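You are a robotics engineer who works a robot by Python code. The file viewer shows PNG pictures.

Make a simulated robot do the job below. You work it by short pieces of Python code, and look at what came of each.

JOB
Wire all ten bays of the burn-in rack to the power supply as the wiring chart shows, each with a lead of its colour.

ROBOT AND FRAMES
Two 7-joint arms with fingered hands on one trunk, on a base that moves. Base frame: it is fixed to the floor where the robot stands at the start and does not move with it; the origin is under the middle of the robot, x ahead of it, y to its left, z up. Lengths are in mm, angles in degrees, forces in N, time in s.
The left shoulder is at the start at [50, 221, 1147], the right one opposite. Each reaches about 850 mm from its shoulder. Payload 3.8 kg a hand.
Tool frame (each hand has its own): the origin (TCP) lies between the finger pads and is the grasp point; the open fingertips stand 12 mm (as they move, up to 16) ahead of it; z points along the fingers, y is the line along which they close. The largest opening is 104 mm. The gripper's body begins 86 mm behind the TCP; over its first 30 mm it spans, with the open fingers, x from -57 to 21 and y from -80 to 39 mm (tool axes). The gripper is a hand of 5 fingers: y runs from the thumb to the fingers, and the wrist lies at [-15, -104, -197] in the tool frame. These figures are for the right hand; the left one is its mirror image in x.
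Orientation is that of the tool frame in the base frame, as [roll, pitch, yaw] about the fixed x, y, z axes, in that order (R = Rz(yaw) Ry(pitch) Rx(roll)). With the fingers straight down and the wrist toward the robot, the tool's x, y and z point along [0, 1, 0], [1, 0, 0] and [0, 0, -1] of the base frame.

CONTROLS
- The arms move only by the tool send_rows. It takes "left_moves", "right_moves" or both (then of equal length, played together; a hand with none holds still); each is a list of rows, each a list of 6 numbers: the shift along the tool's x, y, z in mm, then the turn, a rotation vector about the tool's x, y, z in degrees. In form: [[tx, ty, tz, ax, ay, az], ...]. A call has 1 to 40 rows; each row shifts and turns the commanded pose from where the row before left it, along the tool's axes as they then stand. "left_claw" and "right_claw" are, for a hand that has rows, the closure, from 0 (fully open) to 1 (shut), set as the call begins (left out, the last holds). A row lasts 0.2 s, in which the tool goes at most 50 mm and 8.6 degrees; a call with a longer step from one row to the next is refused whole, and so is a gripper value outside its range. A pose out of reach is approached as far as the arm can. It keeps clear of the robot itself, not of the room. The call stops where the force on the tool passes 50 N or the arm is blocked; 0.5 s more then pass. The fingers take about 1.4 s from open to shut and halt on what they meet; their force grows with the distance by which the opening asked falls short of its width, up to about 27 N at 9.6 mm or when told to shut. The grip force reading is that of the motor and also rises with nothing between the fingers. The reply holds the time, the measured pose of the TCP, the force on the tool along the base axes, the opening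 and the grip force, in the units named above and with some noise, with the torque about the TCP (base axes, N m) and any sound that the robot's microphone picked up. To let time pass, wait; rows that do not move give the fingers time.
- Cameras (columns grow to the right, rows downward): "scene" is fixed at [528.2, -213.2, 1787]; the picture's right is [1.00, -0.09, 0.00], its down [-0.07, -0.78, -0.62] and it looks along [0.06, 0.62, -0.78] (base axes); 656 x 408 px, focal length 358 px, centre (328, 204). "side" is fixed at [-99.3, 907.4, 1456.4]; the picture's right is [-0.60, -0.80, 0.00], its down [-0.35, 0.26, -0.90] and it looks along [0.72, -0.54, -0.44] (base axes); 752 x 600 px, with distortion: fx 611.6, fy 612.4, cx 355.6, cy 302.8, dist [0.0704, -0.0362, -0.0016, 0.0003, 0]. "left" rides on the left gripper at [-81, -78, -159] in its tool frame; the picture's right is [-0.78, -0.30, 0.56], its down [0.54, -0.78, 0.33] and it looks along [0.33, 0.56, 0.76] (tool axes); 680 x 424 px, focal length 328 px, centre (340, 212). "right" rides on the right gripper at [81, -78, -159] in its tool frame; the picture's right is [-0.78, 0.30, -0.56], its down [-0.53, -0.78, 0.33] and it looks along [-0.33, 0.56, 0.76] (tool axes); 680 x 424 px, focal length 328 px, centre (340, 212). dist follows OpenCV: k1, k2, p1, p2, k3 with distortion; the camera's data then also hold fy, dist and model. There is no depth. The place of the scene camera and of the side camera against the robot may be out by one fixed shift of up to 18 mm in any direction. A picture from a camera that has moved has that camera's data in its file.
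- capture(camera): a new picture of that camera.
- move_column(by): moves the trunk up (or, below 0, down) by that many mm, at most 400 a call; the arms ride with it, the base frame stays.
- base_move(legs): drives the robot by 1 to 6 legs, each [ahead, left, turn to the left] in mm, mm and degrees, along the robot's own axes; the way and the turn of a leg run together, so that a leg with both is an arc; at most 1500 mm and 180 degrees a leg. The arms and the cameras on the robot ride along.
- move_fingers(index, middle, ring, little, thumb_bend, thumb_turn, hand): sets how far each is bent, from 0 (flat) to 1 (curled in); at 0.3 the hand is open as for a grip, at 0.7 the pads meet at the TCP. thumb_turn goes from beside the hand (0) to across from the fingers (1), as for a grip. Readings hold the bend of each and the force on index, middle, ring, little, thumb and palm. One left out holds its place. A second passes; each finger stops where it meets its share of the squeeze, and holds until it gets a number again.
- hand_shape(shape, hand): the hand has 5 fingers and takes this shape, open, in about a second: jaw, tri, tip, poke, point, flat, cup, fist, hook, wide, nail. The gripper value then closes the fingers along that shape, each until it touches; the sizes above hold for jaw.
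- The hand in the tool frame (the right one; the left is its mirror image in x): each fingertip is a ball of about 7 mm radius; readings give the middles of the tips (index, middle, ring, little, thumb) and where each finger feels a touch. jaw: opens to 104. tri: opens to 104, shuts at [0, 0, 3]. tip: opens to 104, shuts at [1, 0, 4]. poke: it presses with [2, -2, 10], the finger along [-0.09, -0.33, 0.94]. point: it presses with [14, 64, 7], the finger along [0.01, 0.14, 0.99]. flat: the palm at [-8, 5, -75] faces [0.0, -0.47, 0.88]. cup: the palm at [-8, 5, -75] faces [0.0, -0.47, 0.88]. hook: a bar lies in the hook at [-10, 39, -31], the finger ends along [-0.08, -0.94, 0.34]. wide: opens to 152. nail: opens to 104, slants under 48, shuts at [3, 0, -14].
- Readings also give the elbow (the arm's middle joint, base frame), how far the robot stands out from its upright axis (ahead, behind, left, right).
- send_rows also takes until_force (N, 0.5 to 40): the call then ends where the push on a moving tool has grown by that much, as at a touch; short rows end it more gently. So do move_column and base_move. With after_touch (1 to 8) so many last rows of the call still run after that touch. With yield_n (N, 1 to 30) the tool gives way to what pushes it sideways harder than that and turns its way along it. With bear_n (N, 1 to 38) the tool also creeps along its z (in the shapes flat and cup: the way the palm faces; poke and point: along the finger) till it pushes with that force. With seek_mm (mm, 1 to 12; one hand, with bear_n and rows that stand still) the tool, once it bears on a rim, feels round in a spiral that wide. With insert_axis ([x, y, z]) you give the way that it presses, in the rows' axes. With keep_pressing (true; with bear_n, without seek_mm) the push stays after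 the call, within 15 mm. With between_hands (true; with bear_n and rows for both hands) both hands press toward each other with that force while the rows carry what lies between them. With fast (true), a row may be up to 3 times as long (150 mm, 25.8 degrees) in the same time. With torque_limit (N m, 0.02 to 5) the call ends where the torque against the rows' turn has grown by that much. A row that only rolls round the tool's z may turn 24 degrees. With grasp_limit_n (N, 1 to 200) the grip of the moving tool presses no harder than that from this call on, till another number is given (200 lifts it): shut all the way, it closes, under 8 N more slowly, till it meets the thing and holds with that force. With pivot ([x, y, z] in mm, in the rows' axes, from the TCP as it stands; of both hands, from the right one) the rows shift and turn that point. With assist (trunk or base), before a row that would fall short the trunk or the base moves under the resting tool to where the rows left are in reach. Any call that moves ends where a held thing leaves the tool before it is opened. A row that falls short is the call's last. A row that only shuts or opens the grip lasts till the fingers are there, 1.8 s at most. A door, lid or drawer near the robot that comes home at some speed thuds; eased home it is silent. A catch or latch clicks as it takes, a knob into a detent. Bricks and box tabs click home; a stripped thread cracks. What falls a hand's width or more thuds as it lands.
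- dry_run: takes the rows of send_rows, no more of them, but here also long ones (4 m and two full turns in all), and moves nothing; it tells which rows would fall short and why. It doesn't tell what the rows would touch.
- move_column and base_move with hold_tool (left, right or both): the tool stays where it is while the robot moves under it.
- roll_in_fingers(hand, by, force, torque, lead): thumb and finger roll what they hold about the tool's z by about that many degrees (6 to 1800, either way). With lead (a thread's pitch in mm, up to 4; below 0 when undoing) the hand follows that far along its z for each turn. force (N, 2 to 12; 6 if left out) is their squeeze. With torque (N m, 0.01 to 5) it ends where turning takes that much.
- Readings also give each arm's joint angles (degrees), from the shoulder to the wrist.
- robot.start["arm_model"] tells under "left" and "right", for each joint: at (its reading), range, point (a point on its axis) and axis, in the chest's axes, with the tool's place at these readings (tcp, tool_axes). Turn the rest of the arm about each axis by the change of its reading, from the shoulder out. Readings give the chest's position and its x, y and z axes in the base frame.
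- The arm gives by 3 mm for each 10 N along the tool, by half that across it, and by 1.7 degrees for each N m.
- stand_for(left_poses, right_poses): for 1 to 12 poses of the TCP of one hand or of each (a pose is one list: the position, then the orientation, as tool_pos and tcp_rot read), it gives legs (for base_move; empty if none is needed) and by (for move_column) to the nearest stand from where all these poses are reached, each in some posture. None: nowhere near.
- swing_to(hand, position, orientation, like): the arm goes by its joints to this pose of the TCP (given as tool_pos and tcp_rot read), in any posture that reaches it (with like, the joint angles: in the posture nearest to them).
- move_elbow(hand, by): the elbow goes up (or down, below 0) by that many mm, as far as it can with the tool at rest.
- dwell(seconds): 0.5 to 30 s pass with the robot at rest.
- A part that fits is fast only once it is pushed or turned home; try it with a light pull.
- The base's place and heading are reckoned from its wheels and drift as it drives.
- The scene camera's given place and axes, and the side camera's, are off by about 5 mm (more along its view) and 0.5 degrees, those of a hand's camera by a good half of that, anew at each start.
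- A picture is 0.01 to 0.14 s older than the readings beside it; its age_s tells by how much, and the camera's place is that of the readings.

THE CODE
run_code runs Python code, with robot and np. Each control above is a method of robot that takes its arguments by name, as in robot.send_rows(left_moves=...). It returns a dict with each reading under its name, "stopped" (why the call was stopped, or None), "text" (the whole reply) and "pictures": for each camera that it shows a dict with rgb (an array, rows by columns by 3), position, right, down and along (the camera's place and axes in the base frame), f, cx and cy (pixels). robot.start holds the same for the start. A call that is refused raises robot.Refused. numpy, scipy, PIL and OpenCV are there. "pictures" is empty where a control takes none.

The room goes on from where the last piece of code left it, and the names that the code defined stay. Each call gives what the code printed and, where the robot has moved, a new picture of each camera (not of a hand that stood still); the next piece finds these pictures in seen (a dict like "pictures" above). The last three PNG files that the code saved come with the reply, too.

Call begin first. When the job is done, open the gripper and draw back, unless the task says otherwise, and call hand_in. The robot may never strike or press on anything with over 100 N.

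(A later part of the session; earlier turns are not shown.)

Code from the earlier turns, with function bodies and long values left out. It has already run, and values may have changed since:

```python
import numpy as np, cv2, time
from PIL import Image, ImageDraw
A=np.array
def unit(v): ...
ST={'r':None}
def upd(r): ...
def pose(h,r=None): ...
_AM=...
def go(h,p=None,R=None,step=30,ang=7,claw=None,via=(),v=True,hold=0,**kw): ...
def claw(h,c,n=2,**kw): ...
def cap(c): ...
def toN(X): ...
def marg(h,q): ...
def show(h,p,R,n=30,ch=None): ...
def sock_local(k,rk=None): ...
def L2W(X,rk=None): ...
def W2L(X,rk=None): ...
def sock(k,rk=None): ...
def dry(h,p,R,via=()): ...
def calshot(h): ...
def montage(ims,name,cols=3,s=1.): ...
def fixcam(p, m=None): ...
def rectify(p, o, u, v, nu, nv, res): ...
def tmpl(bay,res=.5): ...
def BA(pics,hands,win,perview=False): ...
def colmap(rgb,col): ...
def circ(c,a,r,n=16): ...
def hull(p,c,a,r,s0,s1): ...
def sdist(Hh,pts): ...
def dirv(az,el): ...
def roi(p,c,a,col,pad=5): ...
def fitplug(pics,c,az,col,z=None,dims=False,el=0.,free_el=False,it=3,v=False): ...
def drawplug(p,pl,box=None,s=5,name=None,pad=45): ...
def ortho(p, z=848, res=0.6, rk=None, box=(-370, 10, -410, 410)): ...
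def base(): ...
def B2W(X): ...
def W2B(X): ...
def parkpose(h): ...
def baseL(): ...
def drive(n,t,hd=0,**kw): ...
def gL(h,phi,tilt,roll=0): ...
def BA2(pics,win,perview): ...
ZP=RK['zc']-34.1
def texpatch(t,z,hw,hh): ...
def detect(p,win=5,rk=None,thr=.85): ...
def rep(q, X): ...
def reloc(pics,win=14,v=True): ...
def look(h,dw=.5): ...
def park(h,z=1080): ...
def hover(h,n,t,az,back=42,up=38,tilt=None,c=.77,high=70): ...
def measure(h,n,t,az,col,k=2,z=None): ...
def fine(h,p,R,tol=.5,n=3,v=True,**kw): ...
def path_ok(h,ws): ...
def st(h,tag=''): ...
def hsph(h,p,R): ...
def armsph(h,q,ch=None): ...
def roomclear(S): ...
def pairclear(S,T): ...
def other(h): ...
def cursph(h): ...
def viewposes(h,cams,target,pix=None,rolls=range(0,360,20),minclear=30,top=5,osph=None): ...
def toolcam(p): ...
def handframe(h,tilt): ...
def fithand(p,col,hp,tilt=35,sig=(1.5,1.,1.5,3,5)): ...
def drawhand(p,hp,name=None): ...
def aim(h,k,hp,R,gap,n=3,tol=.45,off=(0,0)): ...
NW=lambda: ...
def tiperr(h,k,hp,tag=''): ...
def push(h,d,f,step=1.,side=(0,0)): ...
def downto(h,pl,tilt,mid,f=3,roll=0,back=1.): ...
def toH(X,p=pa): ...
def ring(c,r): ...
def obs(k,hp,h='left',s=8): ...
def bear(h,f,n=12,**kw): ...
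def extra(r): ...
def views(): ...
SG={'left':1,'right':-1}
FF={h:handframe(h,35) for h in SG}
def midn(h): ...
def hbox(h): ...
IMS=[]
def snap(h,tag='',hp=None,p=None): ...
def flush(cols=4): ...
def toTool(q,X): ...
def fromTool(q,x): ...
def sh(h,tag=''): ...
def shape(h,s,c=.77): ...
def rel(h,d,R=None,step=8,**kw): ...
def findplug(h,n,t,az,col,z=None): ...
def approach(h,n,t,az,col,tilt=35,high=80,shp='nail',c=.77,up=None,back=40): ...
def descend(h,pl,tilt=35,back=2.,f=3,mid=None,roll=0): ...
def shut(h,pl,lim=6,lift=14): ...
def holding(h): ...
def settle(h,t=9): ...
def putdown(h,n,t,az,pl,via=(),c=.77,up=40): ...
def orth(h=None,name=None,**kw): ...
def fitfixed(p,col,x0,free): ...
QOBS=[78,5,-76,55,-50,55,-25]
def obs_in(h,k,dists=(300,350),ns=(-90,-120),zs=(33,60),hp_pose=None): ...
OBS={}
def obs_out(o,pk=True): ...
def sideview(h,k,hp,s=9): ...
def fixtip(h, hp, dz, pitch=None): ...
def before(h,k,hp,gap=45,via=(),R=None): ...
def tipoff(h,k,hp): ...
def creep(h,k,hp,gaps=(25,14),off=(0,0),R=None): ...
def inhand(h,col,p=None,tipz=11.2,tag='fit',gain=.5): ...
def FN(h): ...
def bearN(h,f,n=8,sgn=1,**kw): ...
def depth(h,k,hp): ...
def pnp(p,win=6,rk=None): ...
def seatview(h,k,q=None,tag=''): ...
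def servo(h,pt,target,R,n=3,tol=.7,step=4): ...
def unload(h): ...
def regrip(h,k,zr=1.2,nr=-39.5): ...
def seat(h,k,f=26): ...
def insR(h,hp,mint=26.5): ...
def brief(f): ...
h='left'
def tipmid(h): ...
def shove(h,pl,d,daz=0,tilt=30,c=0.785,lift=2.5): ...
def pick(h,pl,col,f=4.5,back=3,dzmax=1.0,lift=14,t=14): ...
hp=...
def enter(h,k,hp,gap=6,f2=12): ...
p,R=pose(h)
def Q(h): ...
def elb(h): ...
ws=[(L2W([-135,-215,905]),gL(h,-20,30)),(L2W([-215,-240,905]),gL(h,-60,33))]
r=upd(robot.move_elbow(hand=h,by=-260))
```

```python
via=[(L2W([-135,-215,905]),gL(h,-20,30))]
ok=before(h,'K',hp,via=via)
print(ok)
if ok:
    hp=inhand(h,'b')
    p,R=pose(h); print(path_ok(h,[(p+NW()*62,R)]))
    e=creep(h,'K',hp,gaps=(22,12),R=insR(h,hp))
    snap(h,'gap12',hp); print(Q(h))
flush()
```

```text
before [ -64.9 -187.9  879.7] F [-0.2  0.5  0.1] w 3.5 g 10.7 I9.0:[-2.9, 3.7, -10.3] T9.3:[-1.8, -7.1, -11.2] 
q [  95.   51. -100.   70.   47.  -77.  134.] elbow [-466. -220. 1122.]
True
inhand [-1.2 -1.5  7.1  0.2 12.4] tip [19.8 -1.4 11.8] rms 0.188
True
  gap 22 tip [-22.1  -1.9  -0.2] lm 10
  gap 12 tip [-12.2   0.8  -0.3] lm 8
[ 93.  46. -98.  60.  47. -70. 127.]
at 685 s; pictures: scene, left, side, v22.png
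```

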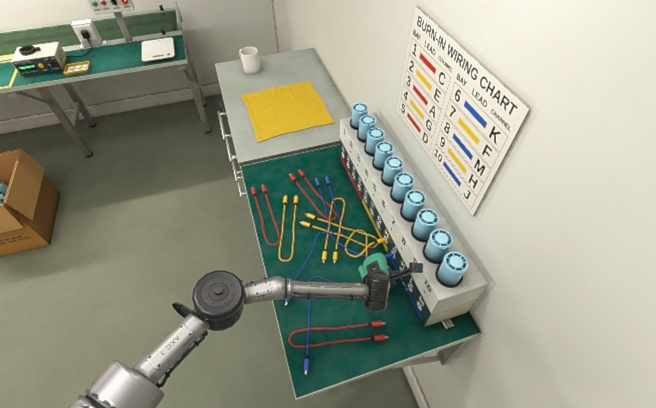

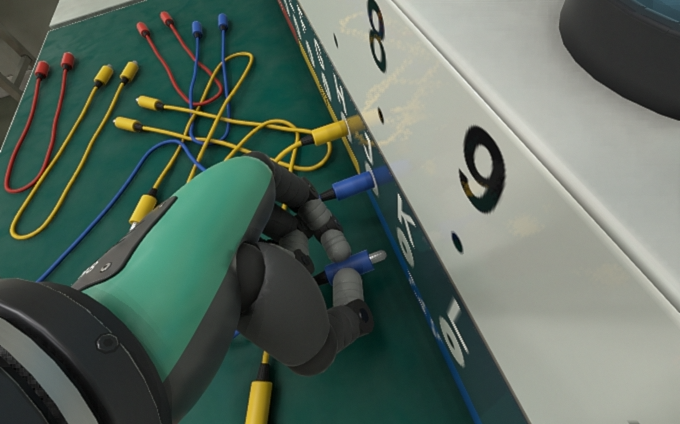

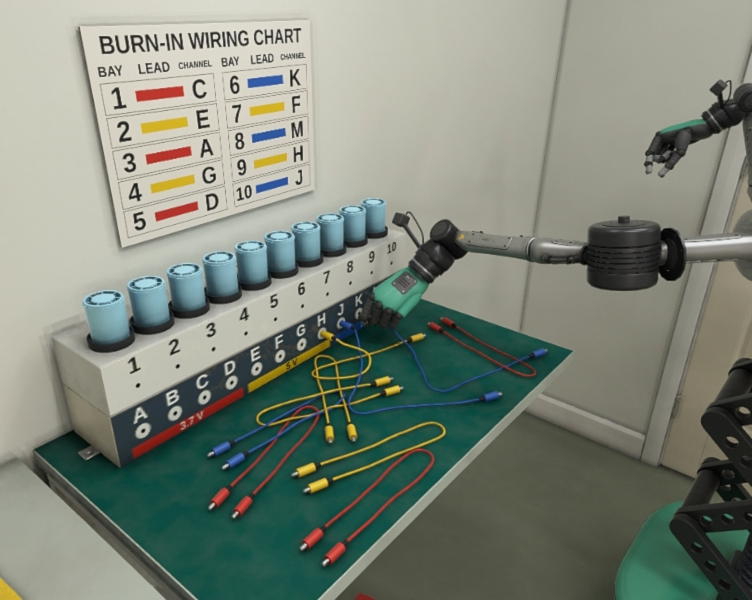

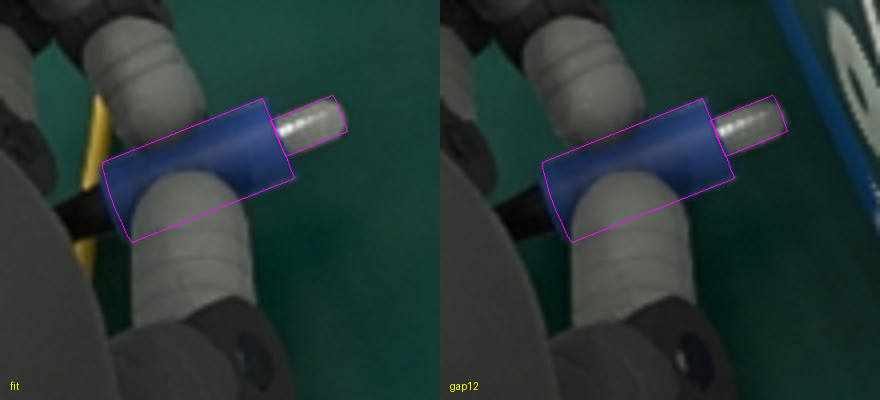

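```python
def tipsavg(h,n=6):
    T=[]
    for i in range(n):
        r=upd(robot.dwell(seconds=0.5)); T.append(r[h+'_fingertips'])
    T=A(T); return T.mean(0),T.std(0)
T,S=tipsavg(h)
F=FF[h]; i,t=F.T@T[0],F.T@T[4]
print(i,t,S[0],S[4],'yaw',-np.degrees(np.arctan2(i[0]-t[0],i[1]-t[1])))
brief(fitfixed)
p=look(h)
for pit in (0,5,10,15,20):
    x,rms=fitfixed(p,'b',A([-1.2,-1.5,7.1,0.,pit]),[0,1,3]); print(x.round(1),round(rms,4))
for z in (4,6,8,10):
    x,rms=fitfixed(p,'b',A([-1.2,-1.5,z,0.,10]),[0,1,3,4]); print(x.round(1),round(rms,4))
```

```text
[-4.38  7.8  13.05] [ -6.22 -11.6   13.59] [0. 0. 0.] [0. 0. 0.] yaw -5.427828472256514
## fitfixed (p, col, x0, free)
p 'cam' [] ->h; toolcam p (1) ->q; FF h [] ->F; A x0 float (2) .copy (0) ->x; p 'rgb' [] .astype np .float32 (1) ->f_, f_; .max 2 (1) ->mx, f_; .min 2 (1) ->mn; mx, mn - 0.22 mx * 3 + < mx 42 > & ->grey; cv2 .dilate grey .astype np .uint8 (1) np .ones (3, 3) np .uint8 (2) (2) 0 > ->grey; enumerate B0 (1.5, 0.8, 0.5, 0.5) list_exten (1) get_iter for_iter unpack_seq ->k; ->bl; F x None 3 binary_sli @ F dirv x 3 [] x 4 [] (2) @ ->a, c; roi q c, a col, k 0 bool(==) ?FALSE 6 jump_forwa 2.5 (5) unpack_seq ->pts; ->val; sdist hull q c, a PR PL unary_nega 2 / PL 2 / (6) pts (2) ->sd, grey; pts None None B2 1 B2 [] pts None None B2 0 B2 [] B2 [] ->g; max 0.3 np .percentile val sd -1 < g unary_inve & [] 50 (2) 0.8 * (2) ->ref; np .clip val ref / 0 1 (3) ->val; g unary_inve val 0.95 > | ->keep; pts keep [] val keep [] swap ->pts; ->val; F bl free pts q val x B7 <code object f at 0x7f30f3f87480, file " make_funct set_functi ->f; least_squares f x free [] 25 'soft_l1' 0.3 ('max_nfev', 'loss', 'f_scale') (5) ->s; s .x x free ->; jump_backw end_for ; x float np .sqrt s .fun 2 ** .mean (0) (1) (1) B2 return_val
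[-2.4 -1.8  7.1  4.8  0. ] 0.1527
[-2.3 -1.8  7.1  2.8  5. ] 0.1978
[-2.  -1.7  7.1 -0.4 10. ] 0.1953
[-2.  -1.6  7.1 -3.6 15. ] 0.1597
[-2.1 -1.6  7.1 -5.9 20. ] 0.1176
[-1.4 -0.2  4.  -0.7  9.9] 0.2354
[-2.  -1.1  6.  -9.8 27.1] 0.1135
[-2.3 -2.   8.  -9.5 27. ] 0.0906
[-2.5 -3.  10.  -9.1 26.6] 0.0654
at 689 s; pictures: scene, side
```

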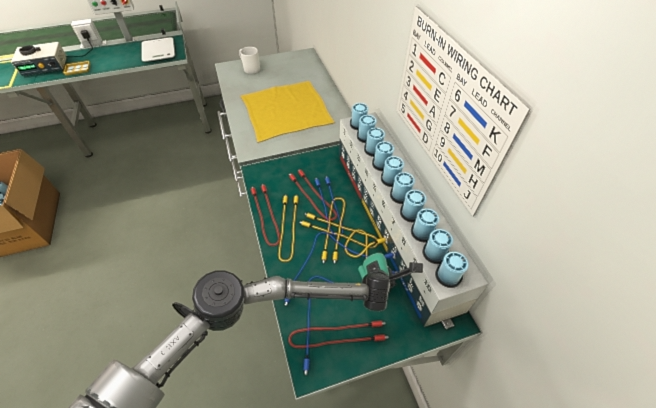

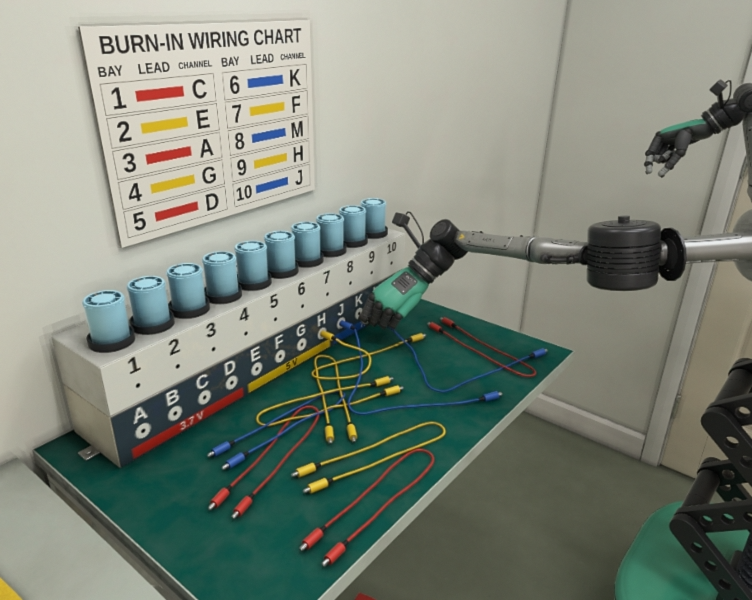

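```python
def tipyaw(h):
    T=A(ST['r'][h+'_fingertips']);F=FF[h]; i,t=F.T@T[0],F.T@T[4]
    return -np.degrees(np.arctan((i[0]-t[0])/(i[1]-t[1])))
def freefit(h,col,p=None,z=9.0):
    p=p or look(h)
    s=SG[h]; best=None
    for pit in (0,10,22):
        x,rms=fitfixed(p,col,A([-2.,-2.*s,z,-5.*s,pit]),[0,1,3,4])
        if best is None or rms<best[1]: best=(x,rms)
    print('  free',best[0].round(1),round(best[1],3),'tipyaw',round(tipyaw(h),1))
    return best[0]
def level(h,n,t,az,f=2.0,tilt=35,via=(),back=35):
    R=gL(h,az,tilt); c=FF[h]@A([-2,-2*SG[h],9.])
    P=L2W([n,t,ZP])-R@c; b=R@FF[h][:,0]; b[2]=0; b=unit(b)
    ws=list(via)+[(P-b*back+[0,0,35],R),(P+[0,0,10],R)]
    if not path_ok(h,ws): return
    go(h,*ws[-1],via=ws[:-1],step=12,ang=4,v=False)
    go(h,P-[0,0,4],R,step=1.5,until_force=f,v=False,hold=2); sh(h,'level'); snap(h,'level')
    rel(h,[0,0,16],step=4,hold=1); sh(h,'up')
rel(h,[-40,0,8],step=8)
level(h,-170,-200,0)
p=look(h); freefit(h,'b',p); hp=inhand(h,'b',p)
flush()
```

```text
left at [606.8 210.3 844.8] err [-0.76 -0.22  4.8 ] 0.3 F [0.1, 0.7, 0.4] w 3.1 STOP stopped in row 10 (left hand): the force on the tool changed by as much as was asked; the commanded pose now lies on the row's line, as far along as the tool got
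level [-168.8 -198.   844.8] F [0.3 0.7 0.4] w 3.1 g 11.3 I9.9:[-3.6, 4.0, -9.4] T9.7:[-1.9, -6.8, -9.9] stopped in row 10 (left hand): the force on the tool changed by as muc
up [-166.  -197.3  859.8] F [0.2 0.  0.2] w 3.2 g 10.5 I10.0:[-3.4, 3.5, -9.4] T9.8:[-2.7, -7.5, -9.9] 
  free [ -1.9  -2.3   9.  -11.7  25.5] 0.077 tipyaw -10.7
inhand [-1.6 -1.9  7.7 -2.8  9.6] tip [19.5 -2.9 11.3] rms 0.169
at 698 s; pictures: scene, left, side, v23.png
```

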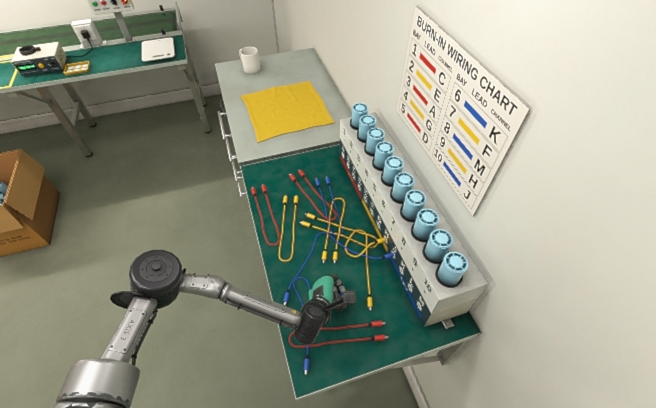

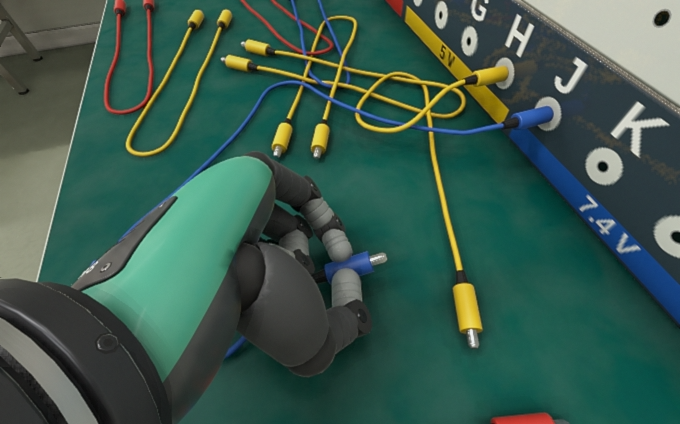

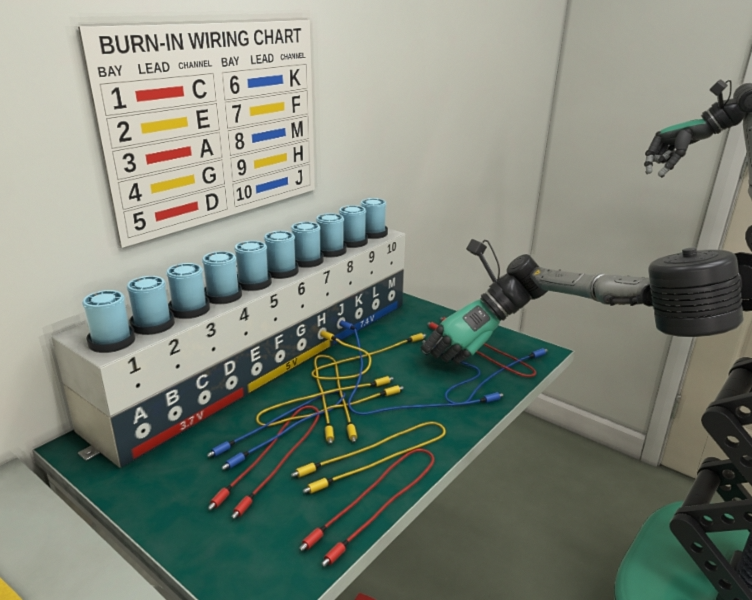

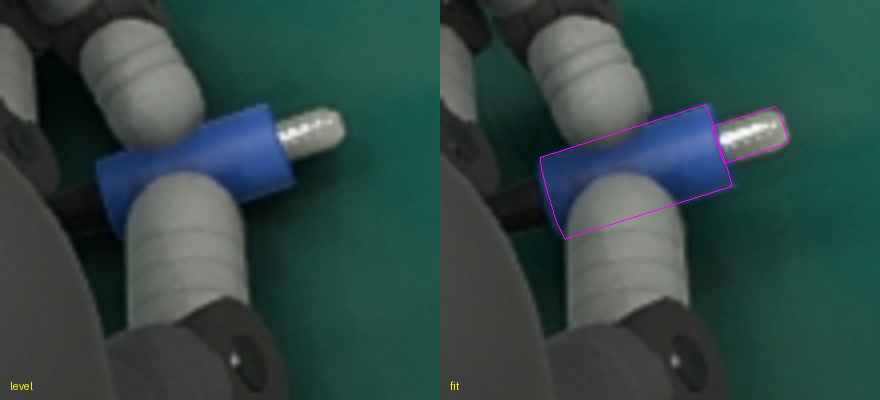

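```python
def bearD(h,f=3,n=10):
    dn=[float(v) for v in pose(h)[1].T@A([0,0,-1.])]
    r=upd(robot.send_rows(**{h+'_moves':[[0]*6]*n},bear_n=f,insert_axis=dn)); extra(r); return r
rel(h,[0,0,-13],step=3)
bearD(h,3,12); sh(h,'pressed')
p=look(h); x=freefit(h,'b',p); hp=inhand(h,'b',p)
print(FF[h].T@toTool(pnp(p),L2W([-168,-198,ZP])))
rel(h,[0,0,16],step=4,hold=1); sh(h,'up')
p=look(h); x=freefit(h,'b',p); hp=inhand(h,'b',p)
flush()
```

```text
pressed [-167.3 -197.9  843.3] F [0.2 0.7 2.6] w 3.2 g 23.7 I21.7:[-3.1, 4.6, -9.7] T21.0:[-3.0, -8.7, -10.2] 
  free [ -1.8  -2.4   9.  -10.9  25.4] 0.087 tipyaw -6.5
inhand [-1.4 -1.9  7.5 -2.6 10.6] tip [19.7 -2.8 11.5] rms 0.192
[-0.73 -0.67  8.86]
up [-167.5 -199.   857.1] F [-0.3 -0.7  0.5] w 3.3 g 11.0 I8.6:[-2.5, 2.3, -11.0] T9.0:[-2.2, -6.9, -11.3] 
  free [-2.  -2.8  9.  -9.8 25.7] 0.082 tipyaw -4.1
inhand [-1.6 -2.1  7.4 -1.7 11.2] tip [19.5 -2.7 11.5] rms 0.187
at 704 s; pictures: scene, left, side, v24.png
```

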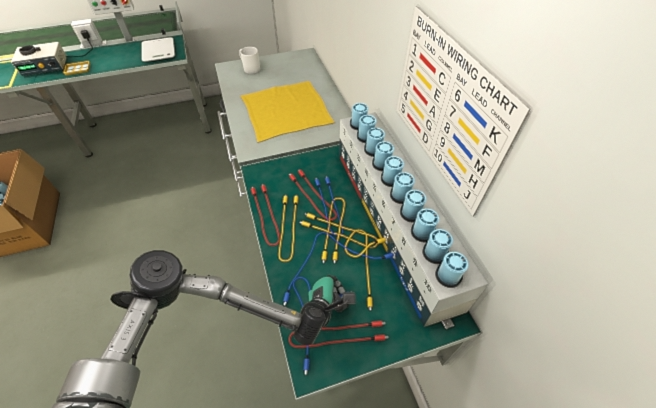

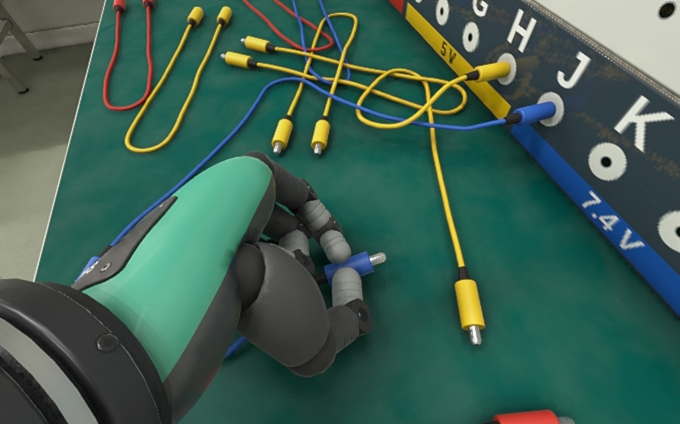

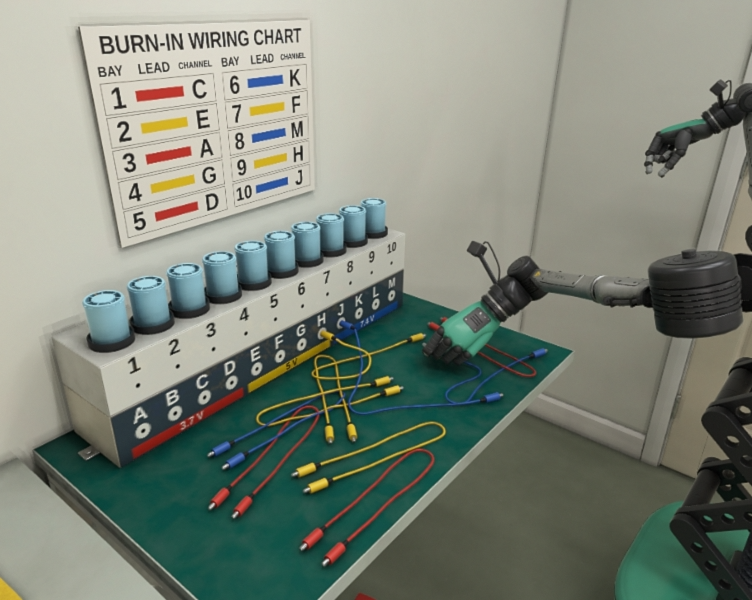

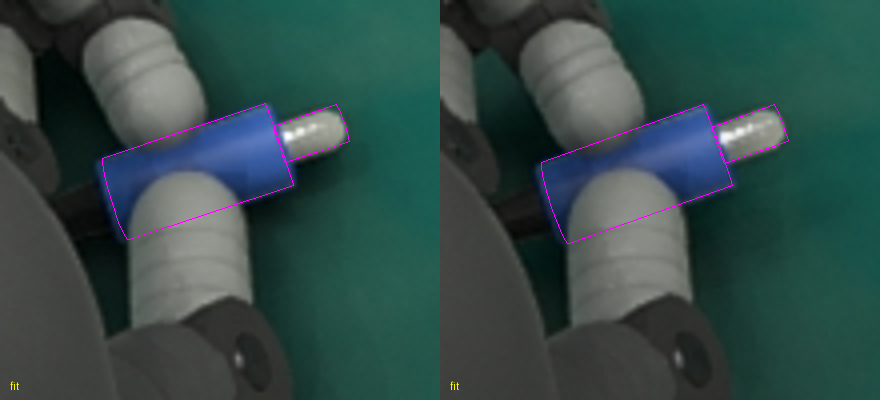

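```python
for f in (obs_in,roomclear,viewposes,sideview,fixtip,obs_out): brief(f)
print(OBS if not isinstance(OBS,dict) else {k:str(v)[:200] for k,v in OBS.items()}, QOBS)
```

```text
## obs_in (h, k, dists=(300, 350), ns=(-90, -120), zs=(33, 60), hp_pose=None)
other h (1) ->o; SG h [] ->s; sock_local k (1) ->S; sock k (1) NW (0) 15 * - ->tgt; pose h (1) unpack_seq ->pL, RL; np .r_ cursph h (1) hsph h, pL NW (0) -15 W2L pL (1) 0 [] - * + RL (3) B2 [] ->O; ST 'r' [] o '_joint angles' + [] ->sv; QOBS ST 'r' [] o '_joint angles' + ->; viewposes o, ns get_iter n d z swap B0 swap get_iter for_iter ->n, dists; get_iter get_iter for_iter ->d, zs; get_iter get_iter for_iter ->z; L2W n, S 1 [] s, d * - S 2 [] z + B3 (1) list_appen jump_backw end_for ; jump_backw end_for ; jump_backw end_for ; swap ->z; ->d; ->n; tgt B0 ((130, 310), (150, 200), (80, 250)) list_exten 0 28 O ('pix', 'top', 'minclear', 'osph') (7) ->V; sv ST 'r' [] o '_joint angles' + ->; V to_bool ?TRUE print 'no view' (1) ; return_con V 0 [] ->v; print 'view' v 7 [] .round (0) v 3 [] .round (0) 'm' round v 4 [] (1) 'cl' round v 5 [] (1) (7) ; v 1 [] Rz RK 'th' [] (1) -80 s unary_nega 170 * 130 B3 @ + ->pv; ik o pv v 2 [] v 3 [] (4) unpack_seq ->q1; ->e; upd robot .swing_to o pv get_iter x swap B0 swap get_iter for_iter ->x; float x (1) list_appen jump_backw end_for ; swap ->x; rpy v 2 [] (1) get_iter x swap B0 swap get_iter for_iter ->x; float x (1) list_appen jump_backw end_for ; swap ->x; q1 get_iter x swap B0 swap get_iter for_iter ->x; float x (1) list_appen jump_backw end_for ; swap ->x; ('hand', 'position', 'orientation', 'lik (4) (1) ->r; v 1 [] Rz RK 'th' [] (1) 0 s unary_nega 60 * 40 B3 @ + v 2 [] B2 v 1 [] v 2 [] B2 B2 ->ws; r 'stopped' [] to_bool ?TRUE path_ok o ws (2) to_bool ?TRUE print r 'stopped' []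 (1) ; return_con go o B1 ws 1 [] list_exten (6) ws None 1 binary_sli 20 False ('via', 'step', 'v') B3 (1) ->r; pv v 2 [] B2 OBS o ->; r 'stopped' [] to_bool unary_not return_val swap ; swap ->z; ->d; ->n; reraise swap ; swap ->x; reraise swap ; swap ->x; reraise swap ; swap ->x; reraise
## roomclear (S)
W2L S None None B2 None 3 B2 B2 [] (1) ->L; S None None B2 3 B2 [] ->r; L r B2 <code object bx at 0x7f30f2baaf10, file  make_funct set_functi ->bx; np .minimum .reduce bx B0 (-360, -400, 800) list_exten 140 400 ZT B3 (2) bx B0 (0, -340, 800) list_exten B0 (140, 340, 1015) list_exten (2) bx B0 (12, -325, 800) list_exten B0 (140, 325, 1095) list_exten (2) bx B0 (-400, 410, 0) list_exten 140 1000 ZT 25 + B3 (2) 125 L None None B2 0 B2 [] - r - B5 (1) return_val
## viewposes (h, cams, target, pix=None, rolls=range(0, 360, 20), minclear=30, top=5, osph=None)
pix copy to_bool ?TRUE ; B0 ((150, 200), (220, 110), (130, 310), (34 list_exten ->pix; CAMT h [] unpack_seq ->ct, cR; B0 ->out, osph; ?NOT_NONE cursph other h (1) (1) jump_forwa osph ->O; A ST 'r' [] h '_joint angles' + [] (1) ->q0; cams get_iter for_iter ->C; unit target, C - (1) ->d; pix get_iter for_iter ->uv; h 'right' bool(==) ?FALSE uv 0 [] jump_forwa 680 uv 0 [] - ->u; unit u 340 - 328.3 / uv 1 [] 212 - 328.3 / 1 B3 (1) ->dc; Rot .align_vectors d B1 dc B1 (2) 0 [] .as_matrix (0) ->R0; rolls get_iter for_iter ->ro; rotm d ro (2) R0 @ ->Rc; Rc cR .T @ ->R; C R ct @ - ->p; hsph h p R (3) ->S; min roomclear S (1) .min (0) pairclear S O (2) (2) ->cl; cl minclear bool(<) ?FALSE jump_backw ik h p R q0 30 ('it',) (5) unpack_seq ->q; ->e; e 1 bool(>) ?FALSE jump_backw armsph h q (2) ->T; min cl roomclear T (1) .min (0) pairclear T O (2) (3) ->cl; cl minclear bool(<) ?FALSE jump_backw marg h q (2) .min (0) ->m; out .append min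 m 25 (2) min cl 60 (2) 0.3 * + np .abs q q0 - (1) .max (0) 0.1 * - p R q m cl uv W2L C (1) B8 (1) ; jump_backw end_for ; jump_backw end_for ; jump_backw end_for ; out .sort <code object <lambda> at 0x7f30f2b78e30, make_funct ('key',) (1) ; out None top binary_sli get_iter for_iter ->o; print round o 0 [] 1 (2) W2L o 1 [] (1) rpy Rz RK 'th' [] unary_nega (1) o 2 [] @ (1) .round (0) o 3 [] .round (0) 'm' round o 4 [] (1) 'cl' round o 5 [] (1) o 6 [] o 7 [] (10) ; jump_backw end_for ; out return_val
## sideview (h, k, hp, s=9)
pnp look h (1) (1) ->qa; pnp cap other h (1) (1) (1) ->qr; fromTool qa, hp 'tip' [] (2) ->T; fromTool qa, hp 'tip' [] hp 'a' [] + (2) T - ->a; print 'own lm' qa 'n' [] 'obs lm' qr 'n' [] 'tip' W2L T (1) sock_local k (1) - .round 1 (1) 'axis' a Rz RK 'th' [] (1) @ .round 3 (1) (8) ; T NW (0) 5 * - ->o; unit o qr 'position' [] - (1) ->d; unit NW (0) d NW (0) d @ * - (1) ->u; A B0 (0, 0, -1.0) list_exten (1) ->v; unit v d v d @ * - u v u @ * - (1) ->v; 0.1 ->res; Image .fromarray rectify qr o u v 640 400 res (7) (1) ->im; ImageDraw .Draw im (1) ->D; d o qr res u v B6 <code object px at 0x7f30f34b3910, file  make_funct set_functi ->px; PR PL unary_nega PIN - 0.3 + PIN unary_nega 0.3 + B3 2.75 PIN unary_nega 0 B3 B2 get_iter for_iter unpack_seq ->r_, s0; ->s1; unit np .cross a d (2) (1) ->w, px; T, a s0 * + w, r_ * + T, a s1 * + w, r_ * + T, a s1 * + w, r_ * - T, a s0 * + w, r_ * - B4 (1) ->P, D; .line np .r_ P, P None 1 binary_sli B2 [] get_iter x swap B0 swap get_iter for_iter ->x; tuple x (1) list_appen jump_backw end_for ; swap ->x; (255, 0, 255) ('fill',) (2) ; jump_backw end_for ; range 0 400 50 (3) get_iter for_iter ->y; D .text 2 y 5 - B2 '%+d' round 200 y - res * (1) % (0, 255, 255) ('fill',) (3) ; D .line 22 y 30 y B4 (0, 255, 255) ('fill',) (2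) ; jump_backw end_for ; IMS .append im (1) ; snap h 'own' hp, qa 'raw' [] (4) ; SV .update qa qr T, a u v o ('qa', 'qr', 'T', 'a', 'u', 'v', 'o') (7) ; qa qr B2 return_val swap ; swap ->x; reraise
## fixtip (h, hp, dz, pitch=None)
SV 'qa' [] ->qa; SV 'T' [] ->T; unit T, qa 'position' [] - (1) ->d, T; d, dz d SV 'v' [] unary_nega @ / * + ->T2; dict hp (1) ->hp; toTool qa, T2 (2) hp 'tip' ->; pitch ?NONE hp 'x' [] .copy (0) ->x, x; 3 copy copy [] 0.47 SG h [] * pitch * -= swap swap ->; x 4 copy copy [] pitch += swap swap ->; x, hp 'x' ->; FF h [] dirv x 3 [] x 4 [] (2) @ hp 'a' ->; hp 'tip' [] 21.5 hp 'a' [] * - hp 'c' ->; print 'tip now' FF h [] .T hp 'tip' [] @ .round 1 (1) hp 'x' [] 3 None binary_sli (3) ; hp return_val
## obs_out (o, pk=True)
o OBS contains_o ?FALSE OBS .pop o (1) unpack_seq ->pv, R; go o, pv R False pose o (1) 0 [] B0 (0, 0, 40) list_exten + R B2 B1 ('v', 'via') (5) ; pk to_bool ?FALSE park o (1) ; return_con return_con return_con
{} [78, 5, -76, 55, -50, 55, -25]
at 704 s; pictures: none, as the robot has not moved
```

```python
_rc0=roomclear
def roomclear(S):
    L=W2L(S[:,:3]); return np.minimum(_rc0(S), L[:,1]+1200-S[:,3])
rel(h,[10,0,25],step=8)
drive(-730,-555,hold_tool='left')
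reloc([look(h)])
ok=before(h,'K',hp)
hp=inhand(h,'b')
e=creep(h,'K',hp,gaps=(22,12),R=insR(h,hp))
if obs_in(h,'K'):
    sideview(h,'K',hp)
flush()
```

```text
base [-724.7  -557.23   -0.12] None
reloc [9] moved [-2.2   0.71  0.27] res 0.07
before [ -66.  -188.1  879.5] F [-0.9 -0.1  0.3] w 3.3 g 10.8 I8.8:[-1.0, 2.9, -10.3] T8.5:[-1.6, -7.1, -11.1] 
q [ 92.  46. -95.  78.  43. -84. 139.] elbow [-451. -149. 1114.]
inhand [-2.1 -2.6  7.8 -3.7  8.9] tip [19.1 -4.  11.1] rms 0.181
  gap 22 tip [-22.5   1.   -0. ] lm 9
  gap 12 tip [-12.5   0.6  -0.1] lm 6
view [-120. -539.  920.] [ 77.   4. -76.  53. -45.  57. -14.] m 27 cl 54
own lm 6 obs lm 9 tip [-12.2  -0.1   0. ] axis [1. 0. 0.]
at 723 s; pictures: scene, right, left, side, v25.png
```

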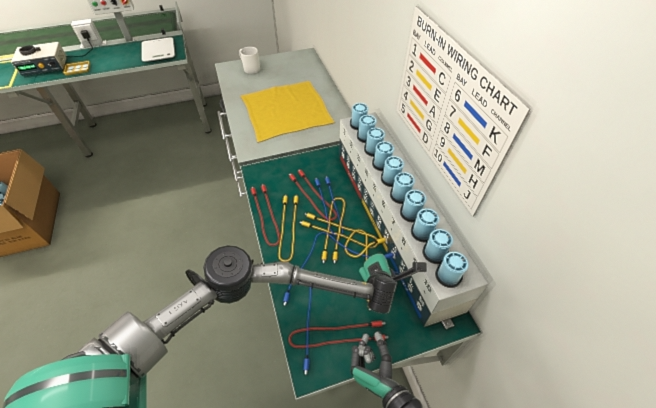

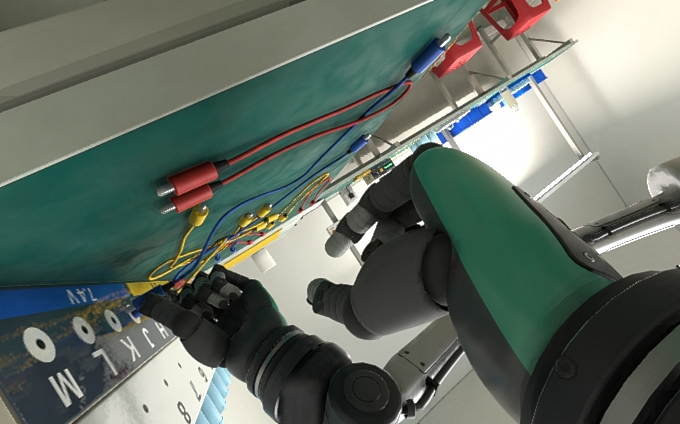

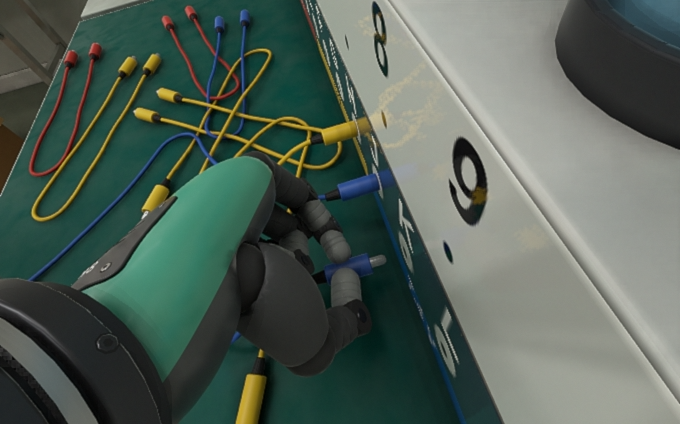

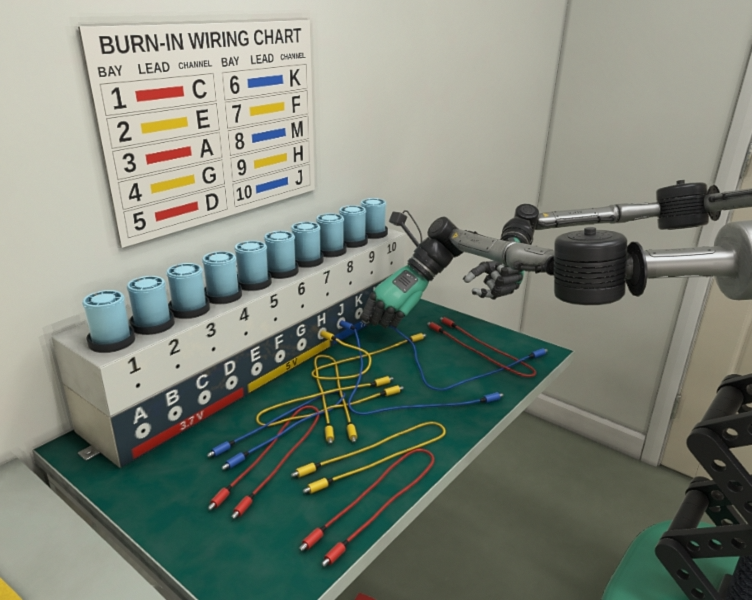

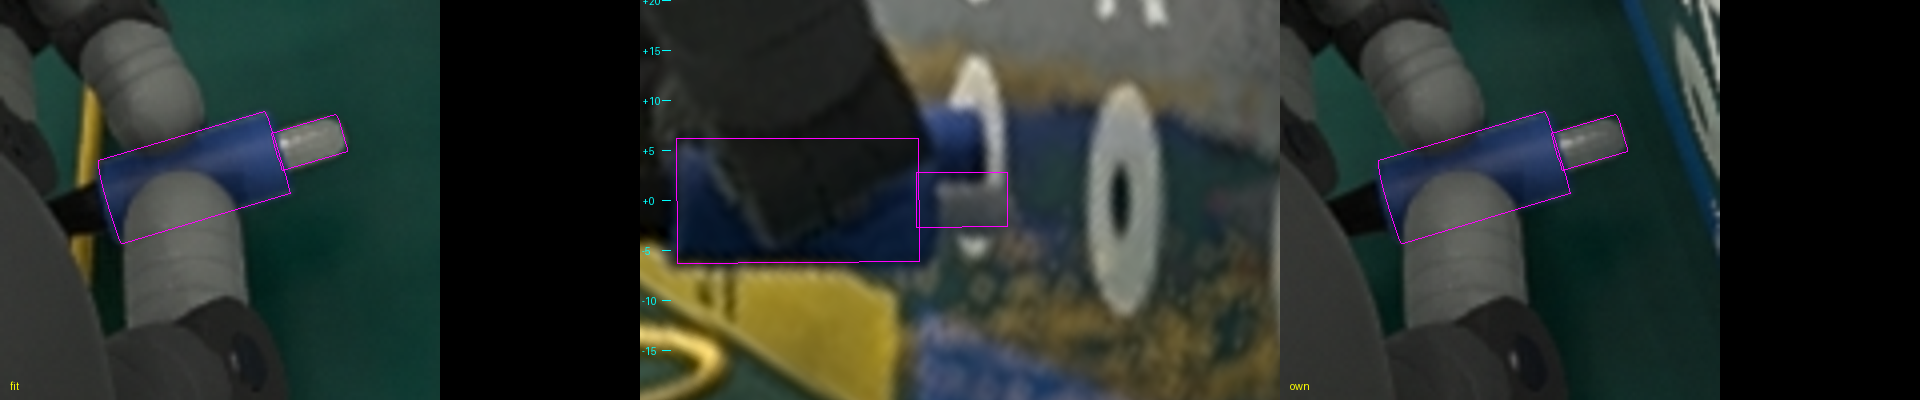

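```python
hp=fixtip(h,hp,-0.9,-2)
d=enter(h,'K',hp)
sideview(h,'K',hp)
flush()
```

```text
tip now [19.3 -3.6 10.2] [-2.76  6.9 ]
  gap 6 tip [-4.7 -0.5  1.1] lm 0
mouth [ -16.1 -186.2  878.1] F [-1.8 -1.7  0.4] w 3.0 g 11.0 I17.5:[-1.2, 4.0, -8.1] T18.1:[0.3, -7.3, -7.7] 
 depth [ 5.   0.5 -0.6]
b8 [ -14.3 -185.9  877.7] F [-5.5  0.3 -0.6] w 1.8 g 24.3 I21.2:[-0.2, 3.5, -8.6] T22.1:[2.7, -7.9, -7.9] 
 depth [ 6.8  0.9 -1.1]
own lm 0 obs lm 6 tip [ 6.5  0.6 -1. ] axis [ 1.    0.02 -0.03]
at 730 s; pictures: scene, left, side
```

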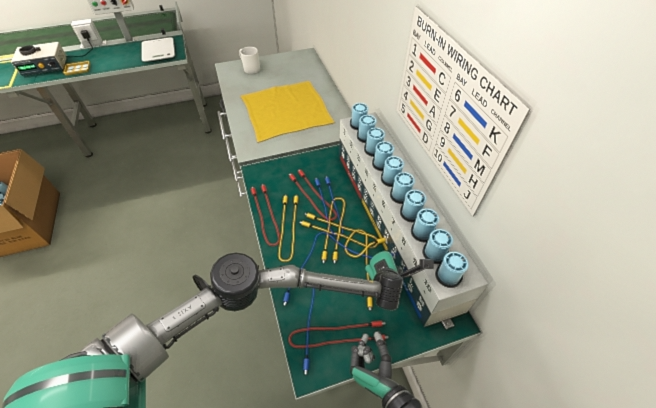

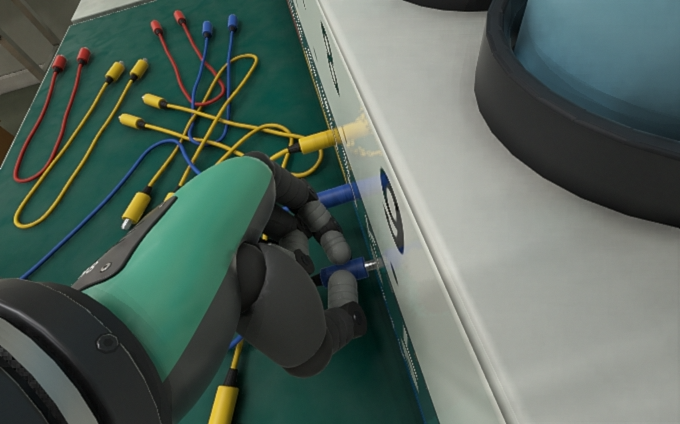

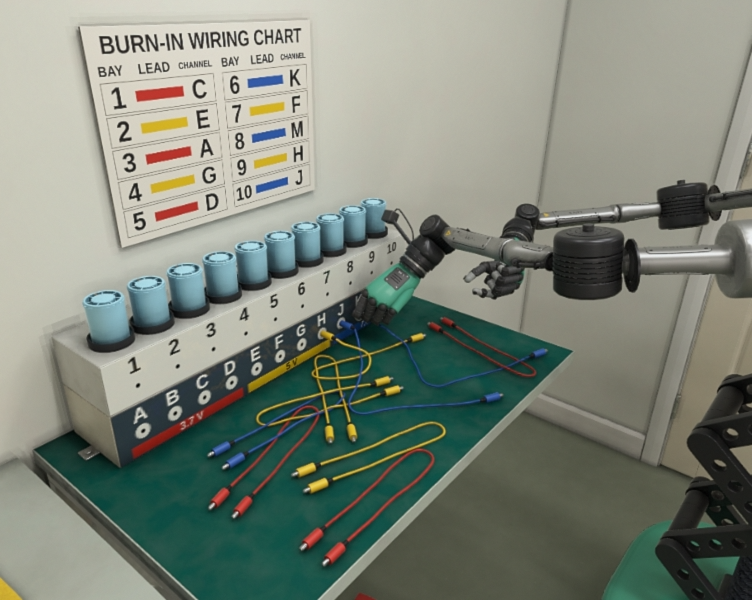

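```python
import os,glob
print(os.getcwd(), sorted(glob.glob('*.png'),key=os.path.getmtime)[-4:], len(IMS))
brief(flush)
sideview(h,'K',hp)
flush()
```

```text
/workdir/runs/start0 ['v23.png', 'v24.png', 'v25.png', 'v26.png'] 0
## flush (cols=4)
IMS to_bool ?FALSE _mc 0 copy copy [] 1 += swap swap ->; montage list IMS (1) 'v%d.png' _mc 0 [] % cols (3) ; IMS .clear (0) ; return_con return_con
own lm 0 obs lm 6 tip [ 6.5  0.6 -1. ] axis [ 1.    0.02 -0.03]
at 731 s; pictures: scene, side, v27.png
```

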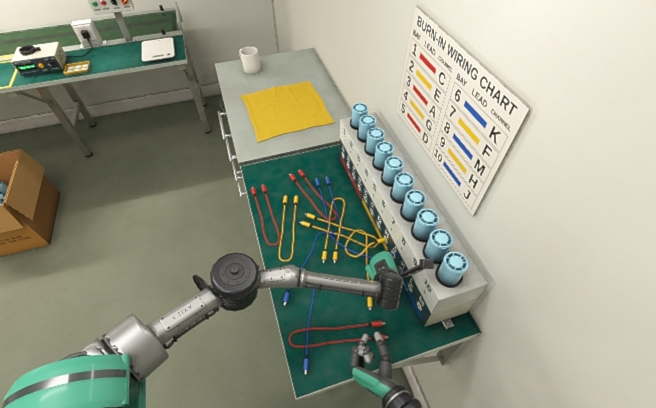

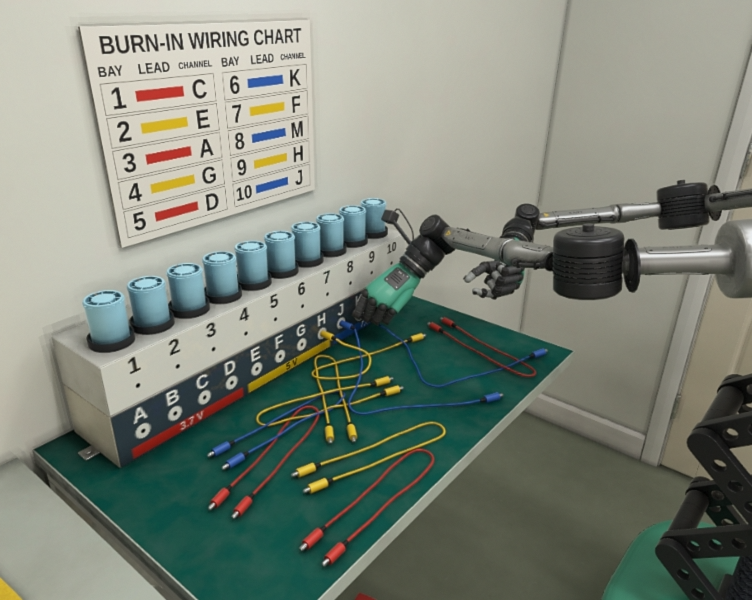

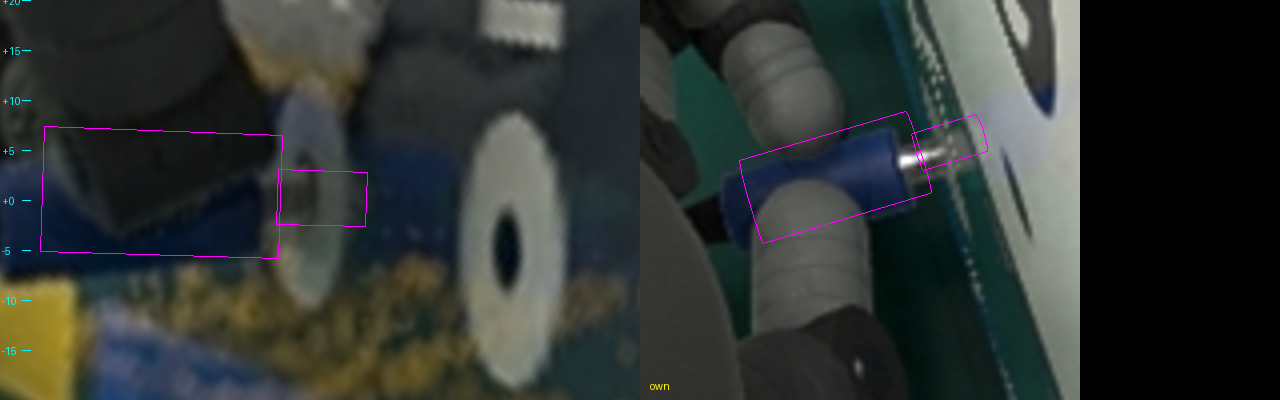

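```python
brief(unload)
bearN(h,2,n=6); sh(h,'b2'); print(depth(h,'K',hp).round(1))
rel(h,[0,0,2.2],step=1,hold=2); sh(h,'raised'); print(depth(h,'K',hp).round(1))
sideview(h,'K',hp)
bearN(h,5,n=8); sh(h,'b5'); print(depth(h,'K',hp).round(1))
sideview(h,'K',hp)
flush()
```

```text
## unload (h)
range 3 (1) get_iter for_iter ->i; FN h (1) 0 [] -3 bool(>) ?FALSE ; return_con bearN h 1 6 ('n',) (3) ; jump_backw end_for ; return_con
b2 [ -13.4 -185.1  878. ] F [-3.8 -0.9  1. ] w 0.9 g 18.2 I11.2:[-4.5, 3.0, -7.6] T10.4:[2.0, -7.5, -8.4] 
[ 7.7  1.7 -0.8]
left at [752.8 259.8 882. ] err [-0.3 -1.6  1.8] 0.1 F [-0.4, -2.0, 0.7] w 0.0 STOP stopped in row 5 (left hand): the held thing left the tool; the commanded pose is now the measured one
raised [ -14.1 -186.5  882. ] F [-0.9 -1.8  0.7] w 0.0 g 10.4  stopped in row 5 (left hand): the held thing left the tool; the comman
[7.  0.2 3.2]
own lm 0 obs lm 6 tip [6.4 1.1 2. ] axis [ 1.    0.02 -0.03]
b5 [  -7.8 -185.2  881.6] F [ 0.5 -0.4  1.9] w 0.0 g 24.3  
[13.3  1.6  2.8]
own lm 0 obs lm 5 tip [11.3  0.1  2.4] axis [ 1.    0.02 -0.03]
at 737 s; pictures: scene, left, side
```

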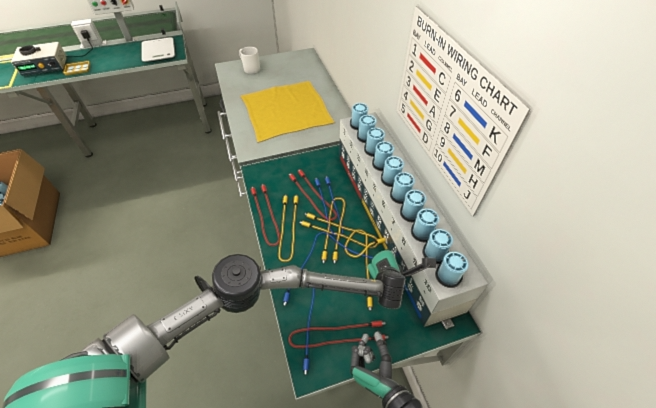

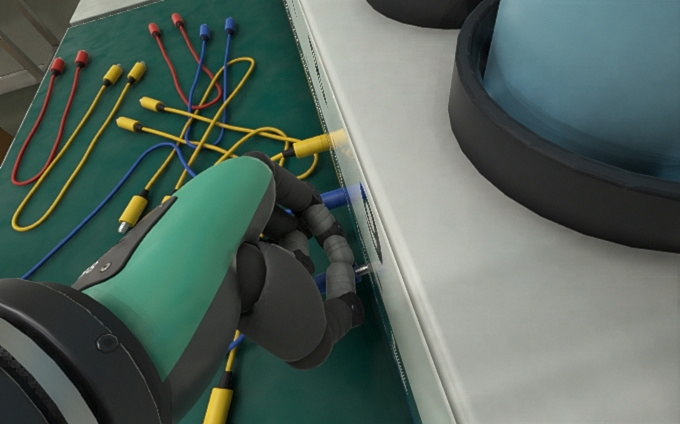

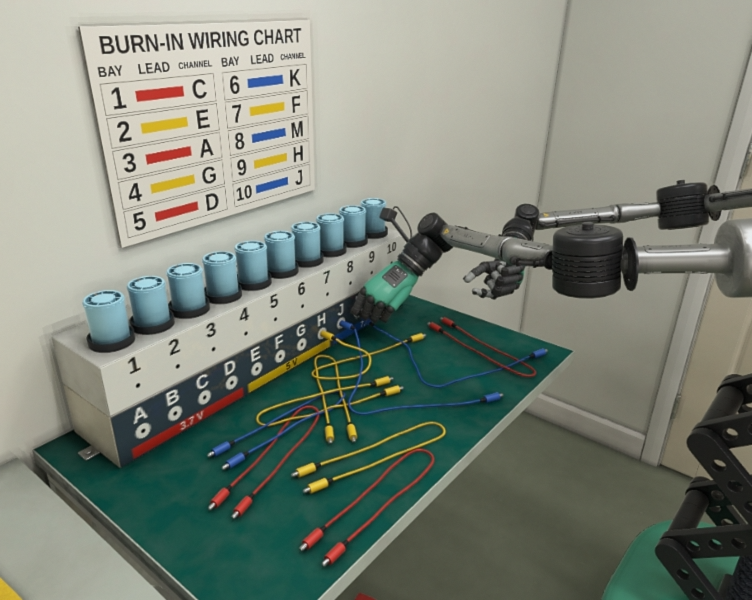

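```python
_flush=flush
def flush(cols=None):
    if not IMS: return
    w=max(im.size[0] for im in IMS)
    _flush(cols or max(1,min(4,1950//w)))
im=Image.open('v28.png'); print(im.size); im.resize((im.size[0]*3//4,im.size[1]*3//4)).save('v28b.png')
```

```text
(2560, 400)
at 737 s; pictures: v28b.png
```

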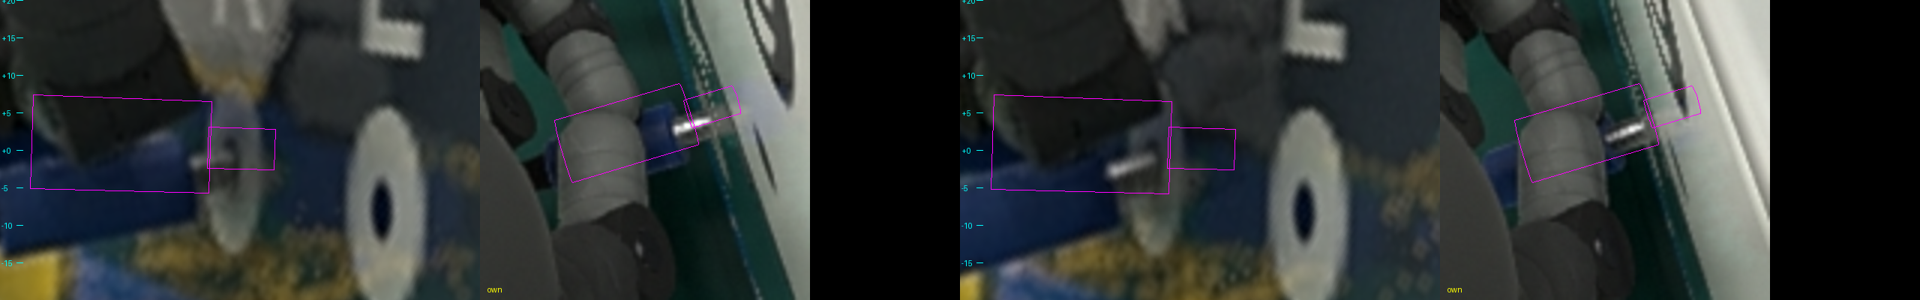

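```python
rel(h,[-5,0,3],step=2)
claw(h,0.80,3)
R=gL(h,0,33); m=midn(h)
T=sock_local('K')+[-20,0,-2.0]
go(h,L2W(T+[-2,0,8])-R@m,R,step=4,ang=2,v=False,hold=1); sh(h)
q=pnp(look(h)); print('lm',q['n'],W2L(fromTool(q,m))-sock_local('K'))
def side(h,k,tag='',cx=-12,res=0.1):
    qr=pnp(cap(other(h))); o=sock(k)+NW()*cx
    d=unit(o-qr['position']); u=unit(NW()-d*(NW()@d)); v=A([0,0,-1.]); v=unit(v-d*(v@d)-u*(v@u))
    im=Image.fromarray(rectify(qr,o,u,v,640,400,res)); D=ImageDraw.Draw(im)
    D.line([0,200,640,200],fill=(255,0,255))
    for n in (0,-10,-20,-30,-40):
        x=320+(n-cx)*(NW()@u)/res; D.line([x,190,x,210],fill=(255,0,255)); D.text((x-6,385),str(n),fill=(0,255,255))
    for y in range(0,400,50): D.text((2,y-5),'%+d'%round((200-y)*res),fill=(0,255,255))
    D.text((560,385),tag+' lm%d'%qr['n'],fill=(255,255,0)); IMS.append(im); return qr
side(h,'K'); snap(h,'open')
flush()
```

```text
[ -15.4 -187.1  881.7] F [-0.1  0.3  0.3] w 21.0 g 0.1  
lm 9 [-23.3    1.16   8.33]
at 741 s; pictures: scene, left, side, v29.png
```

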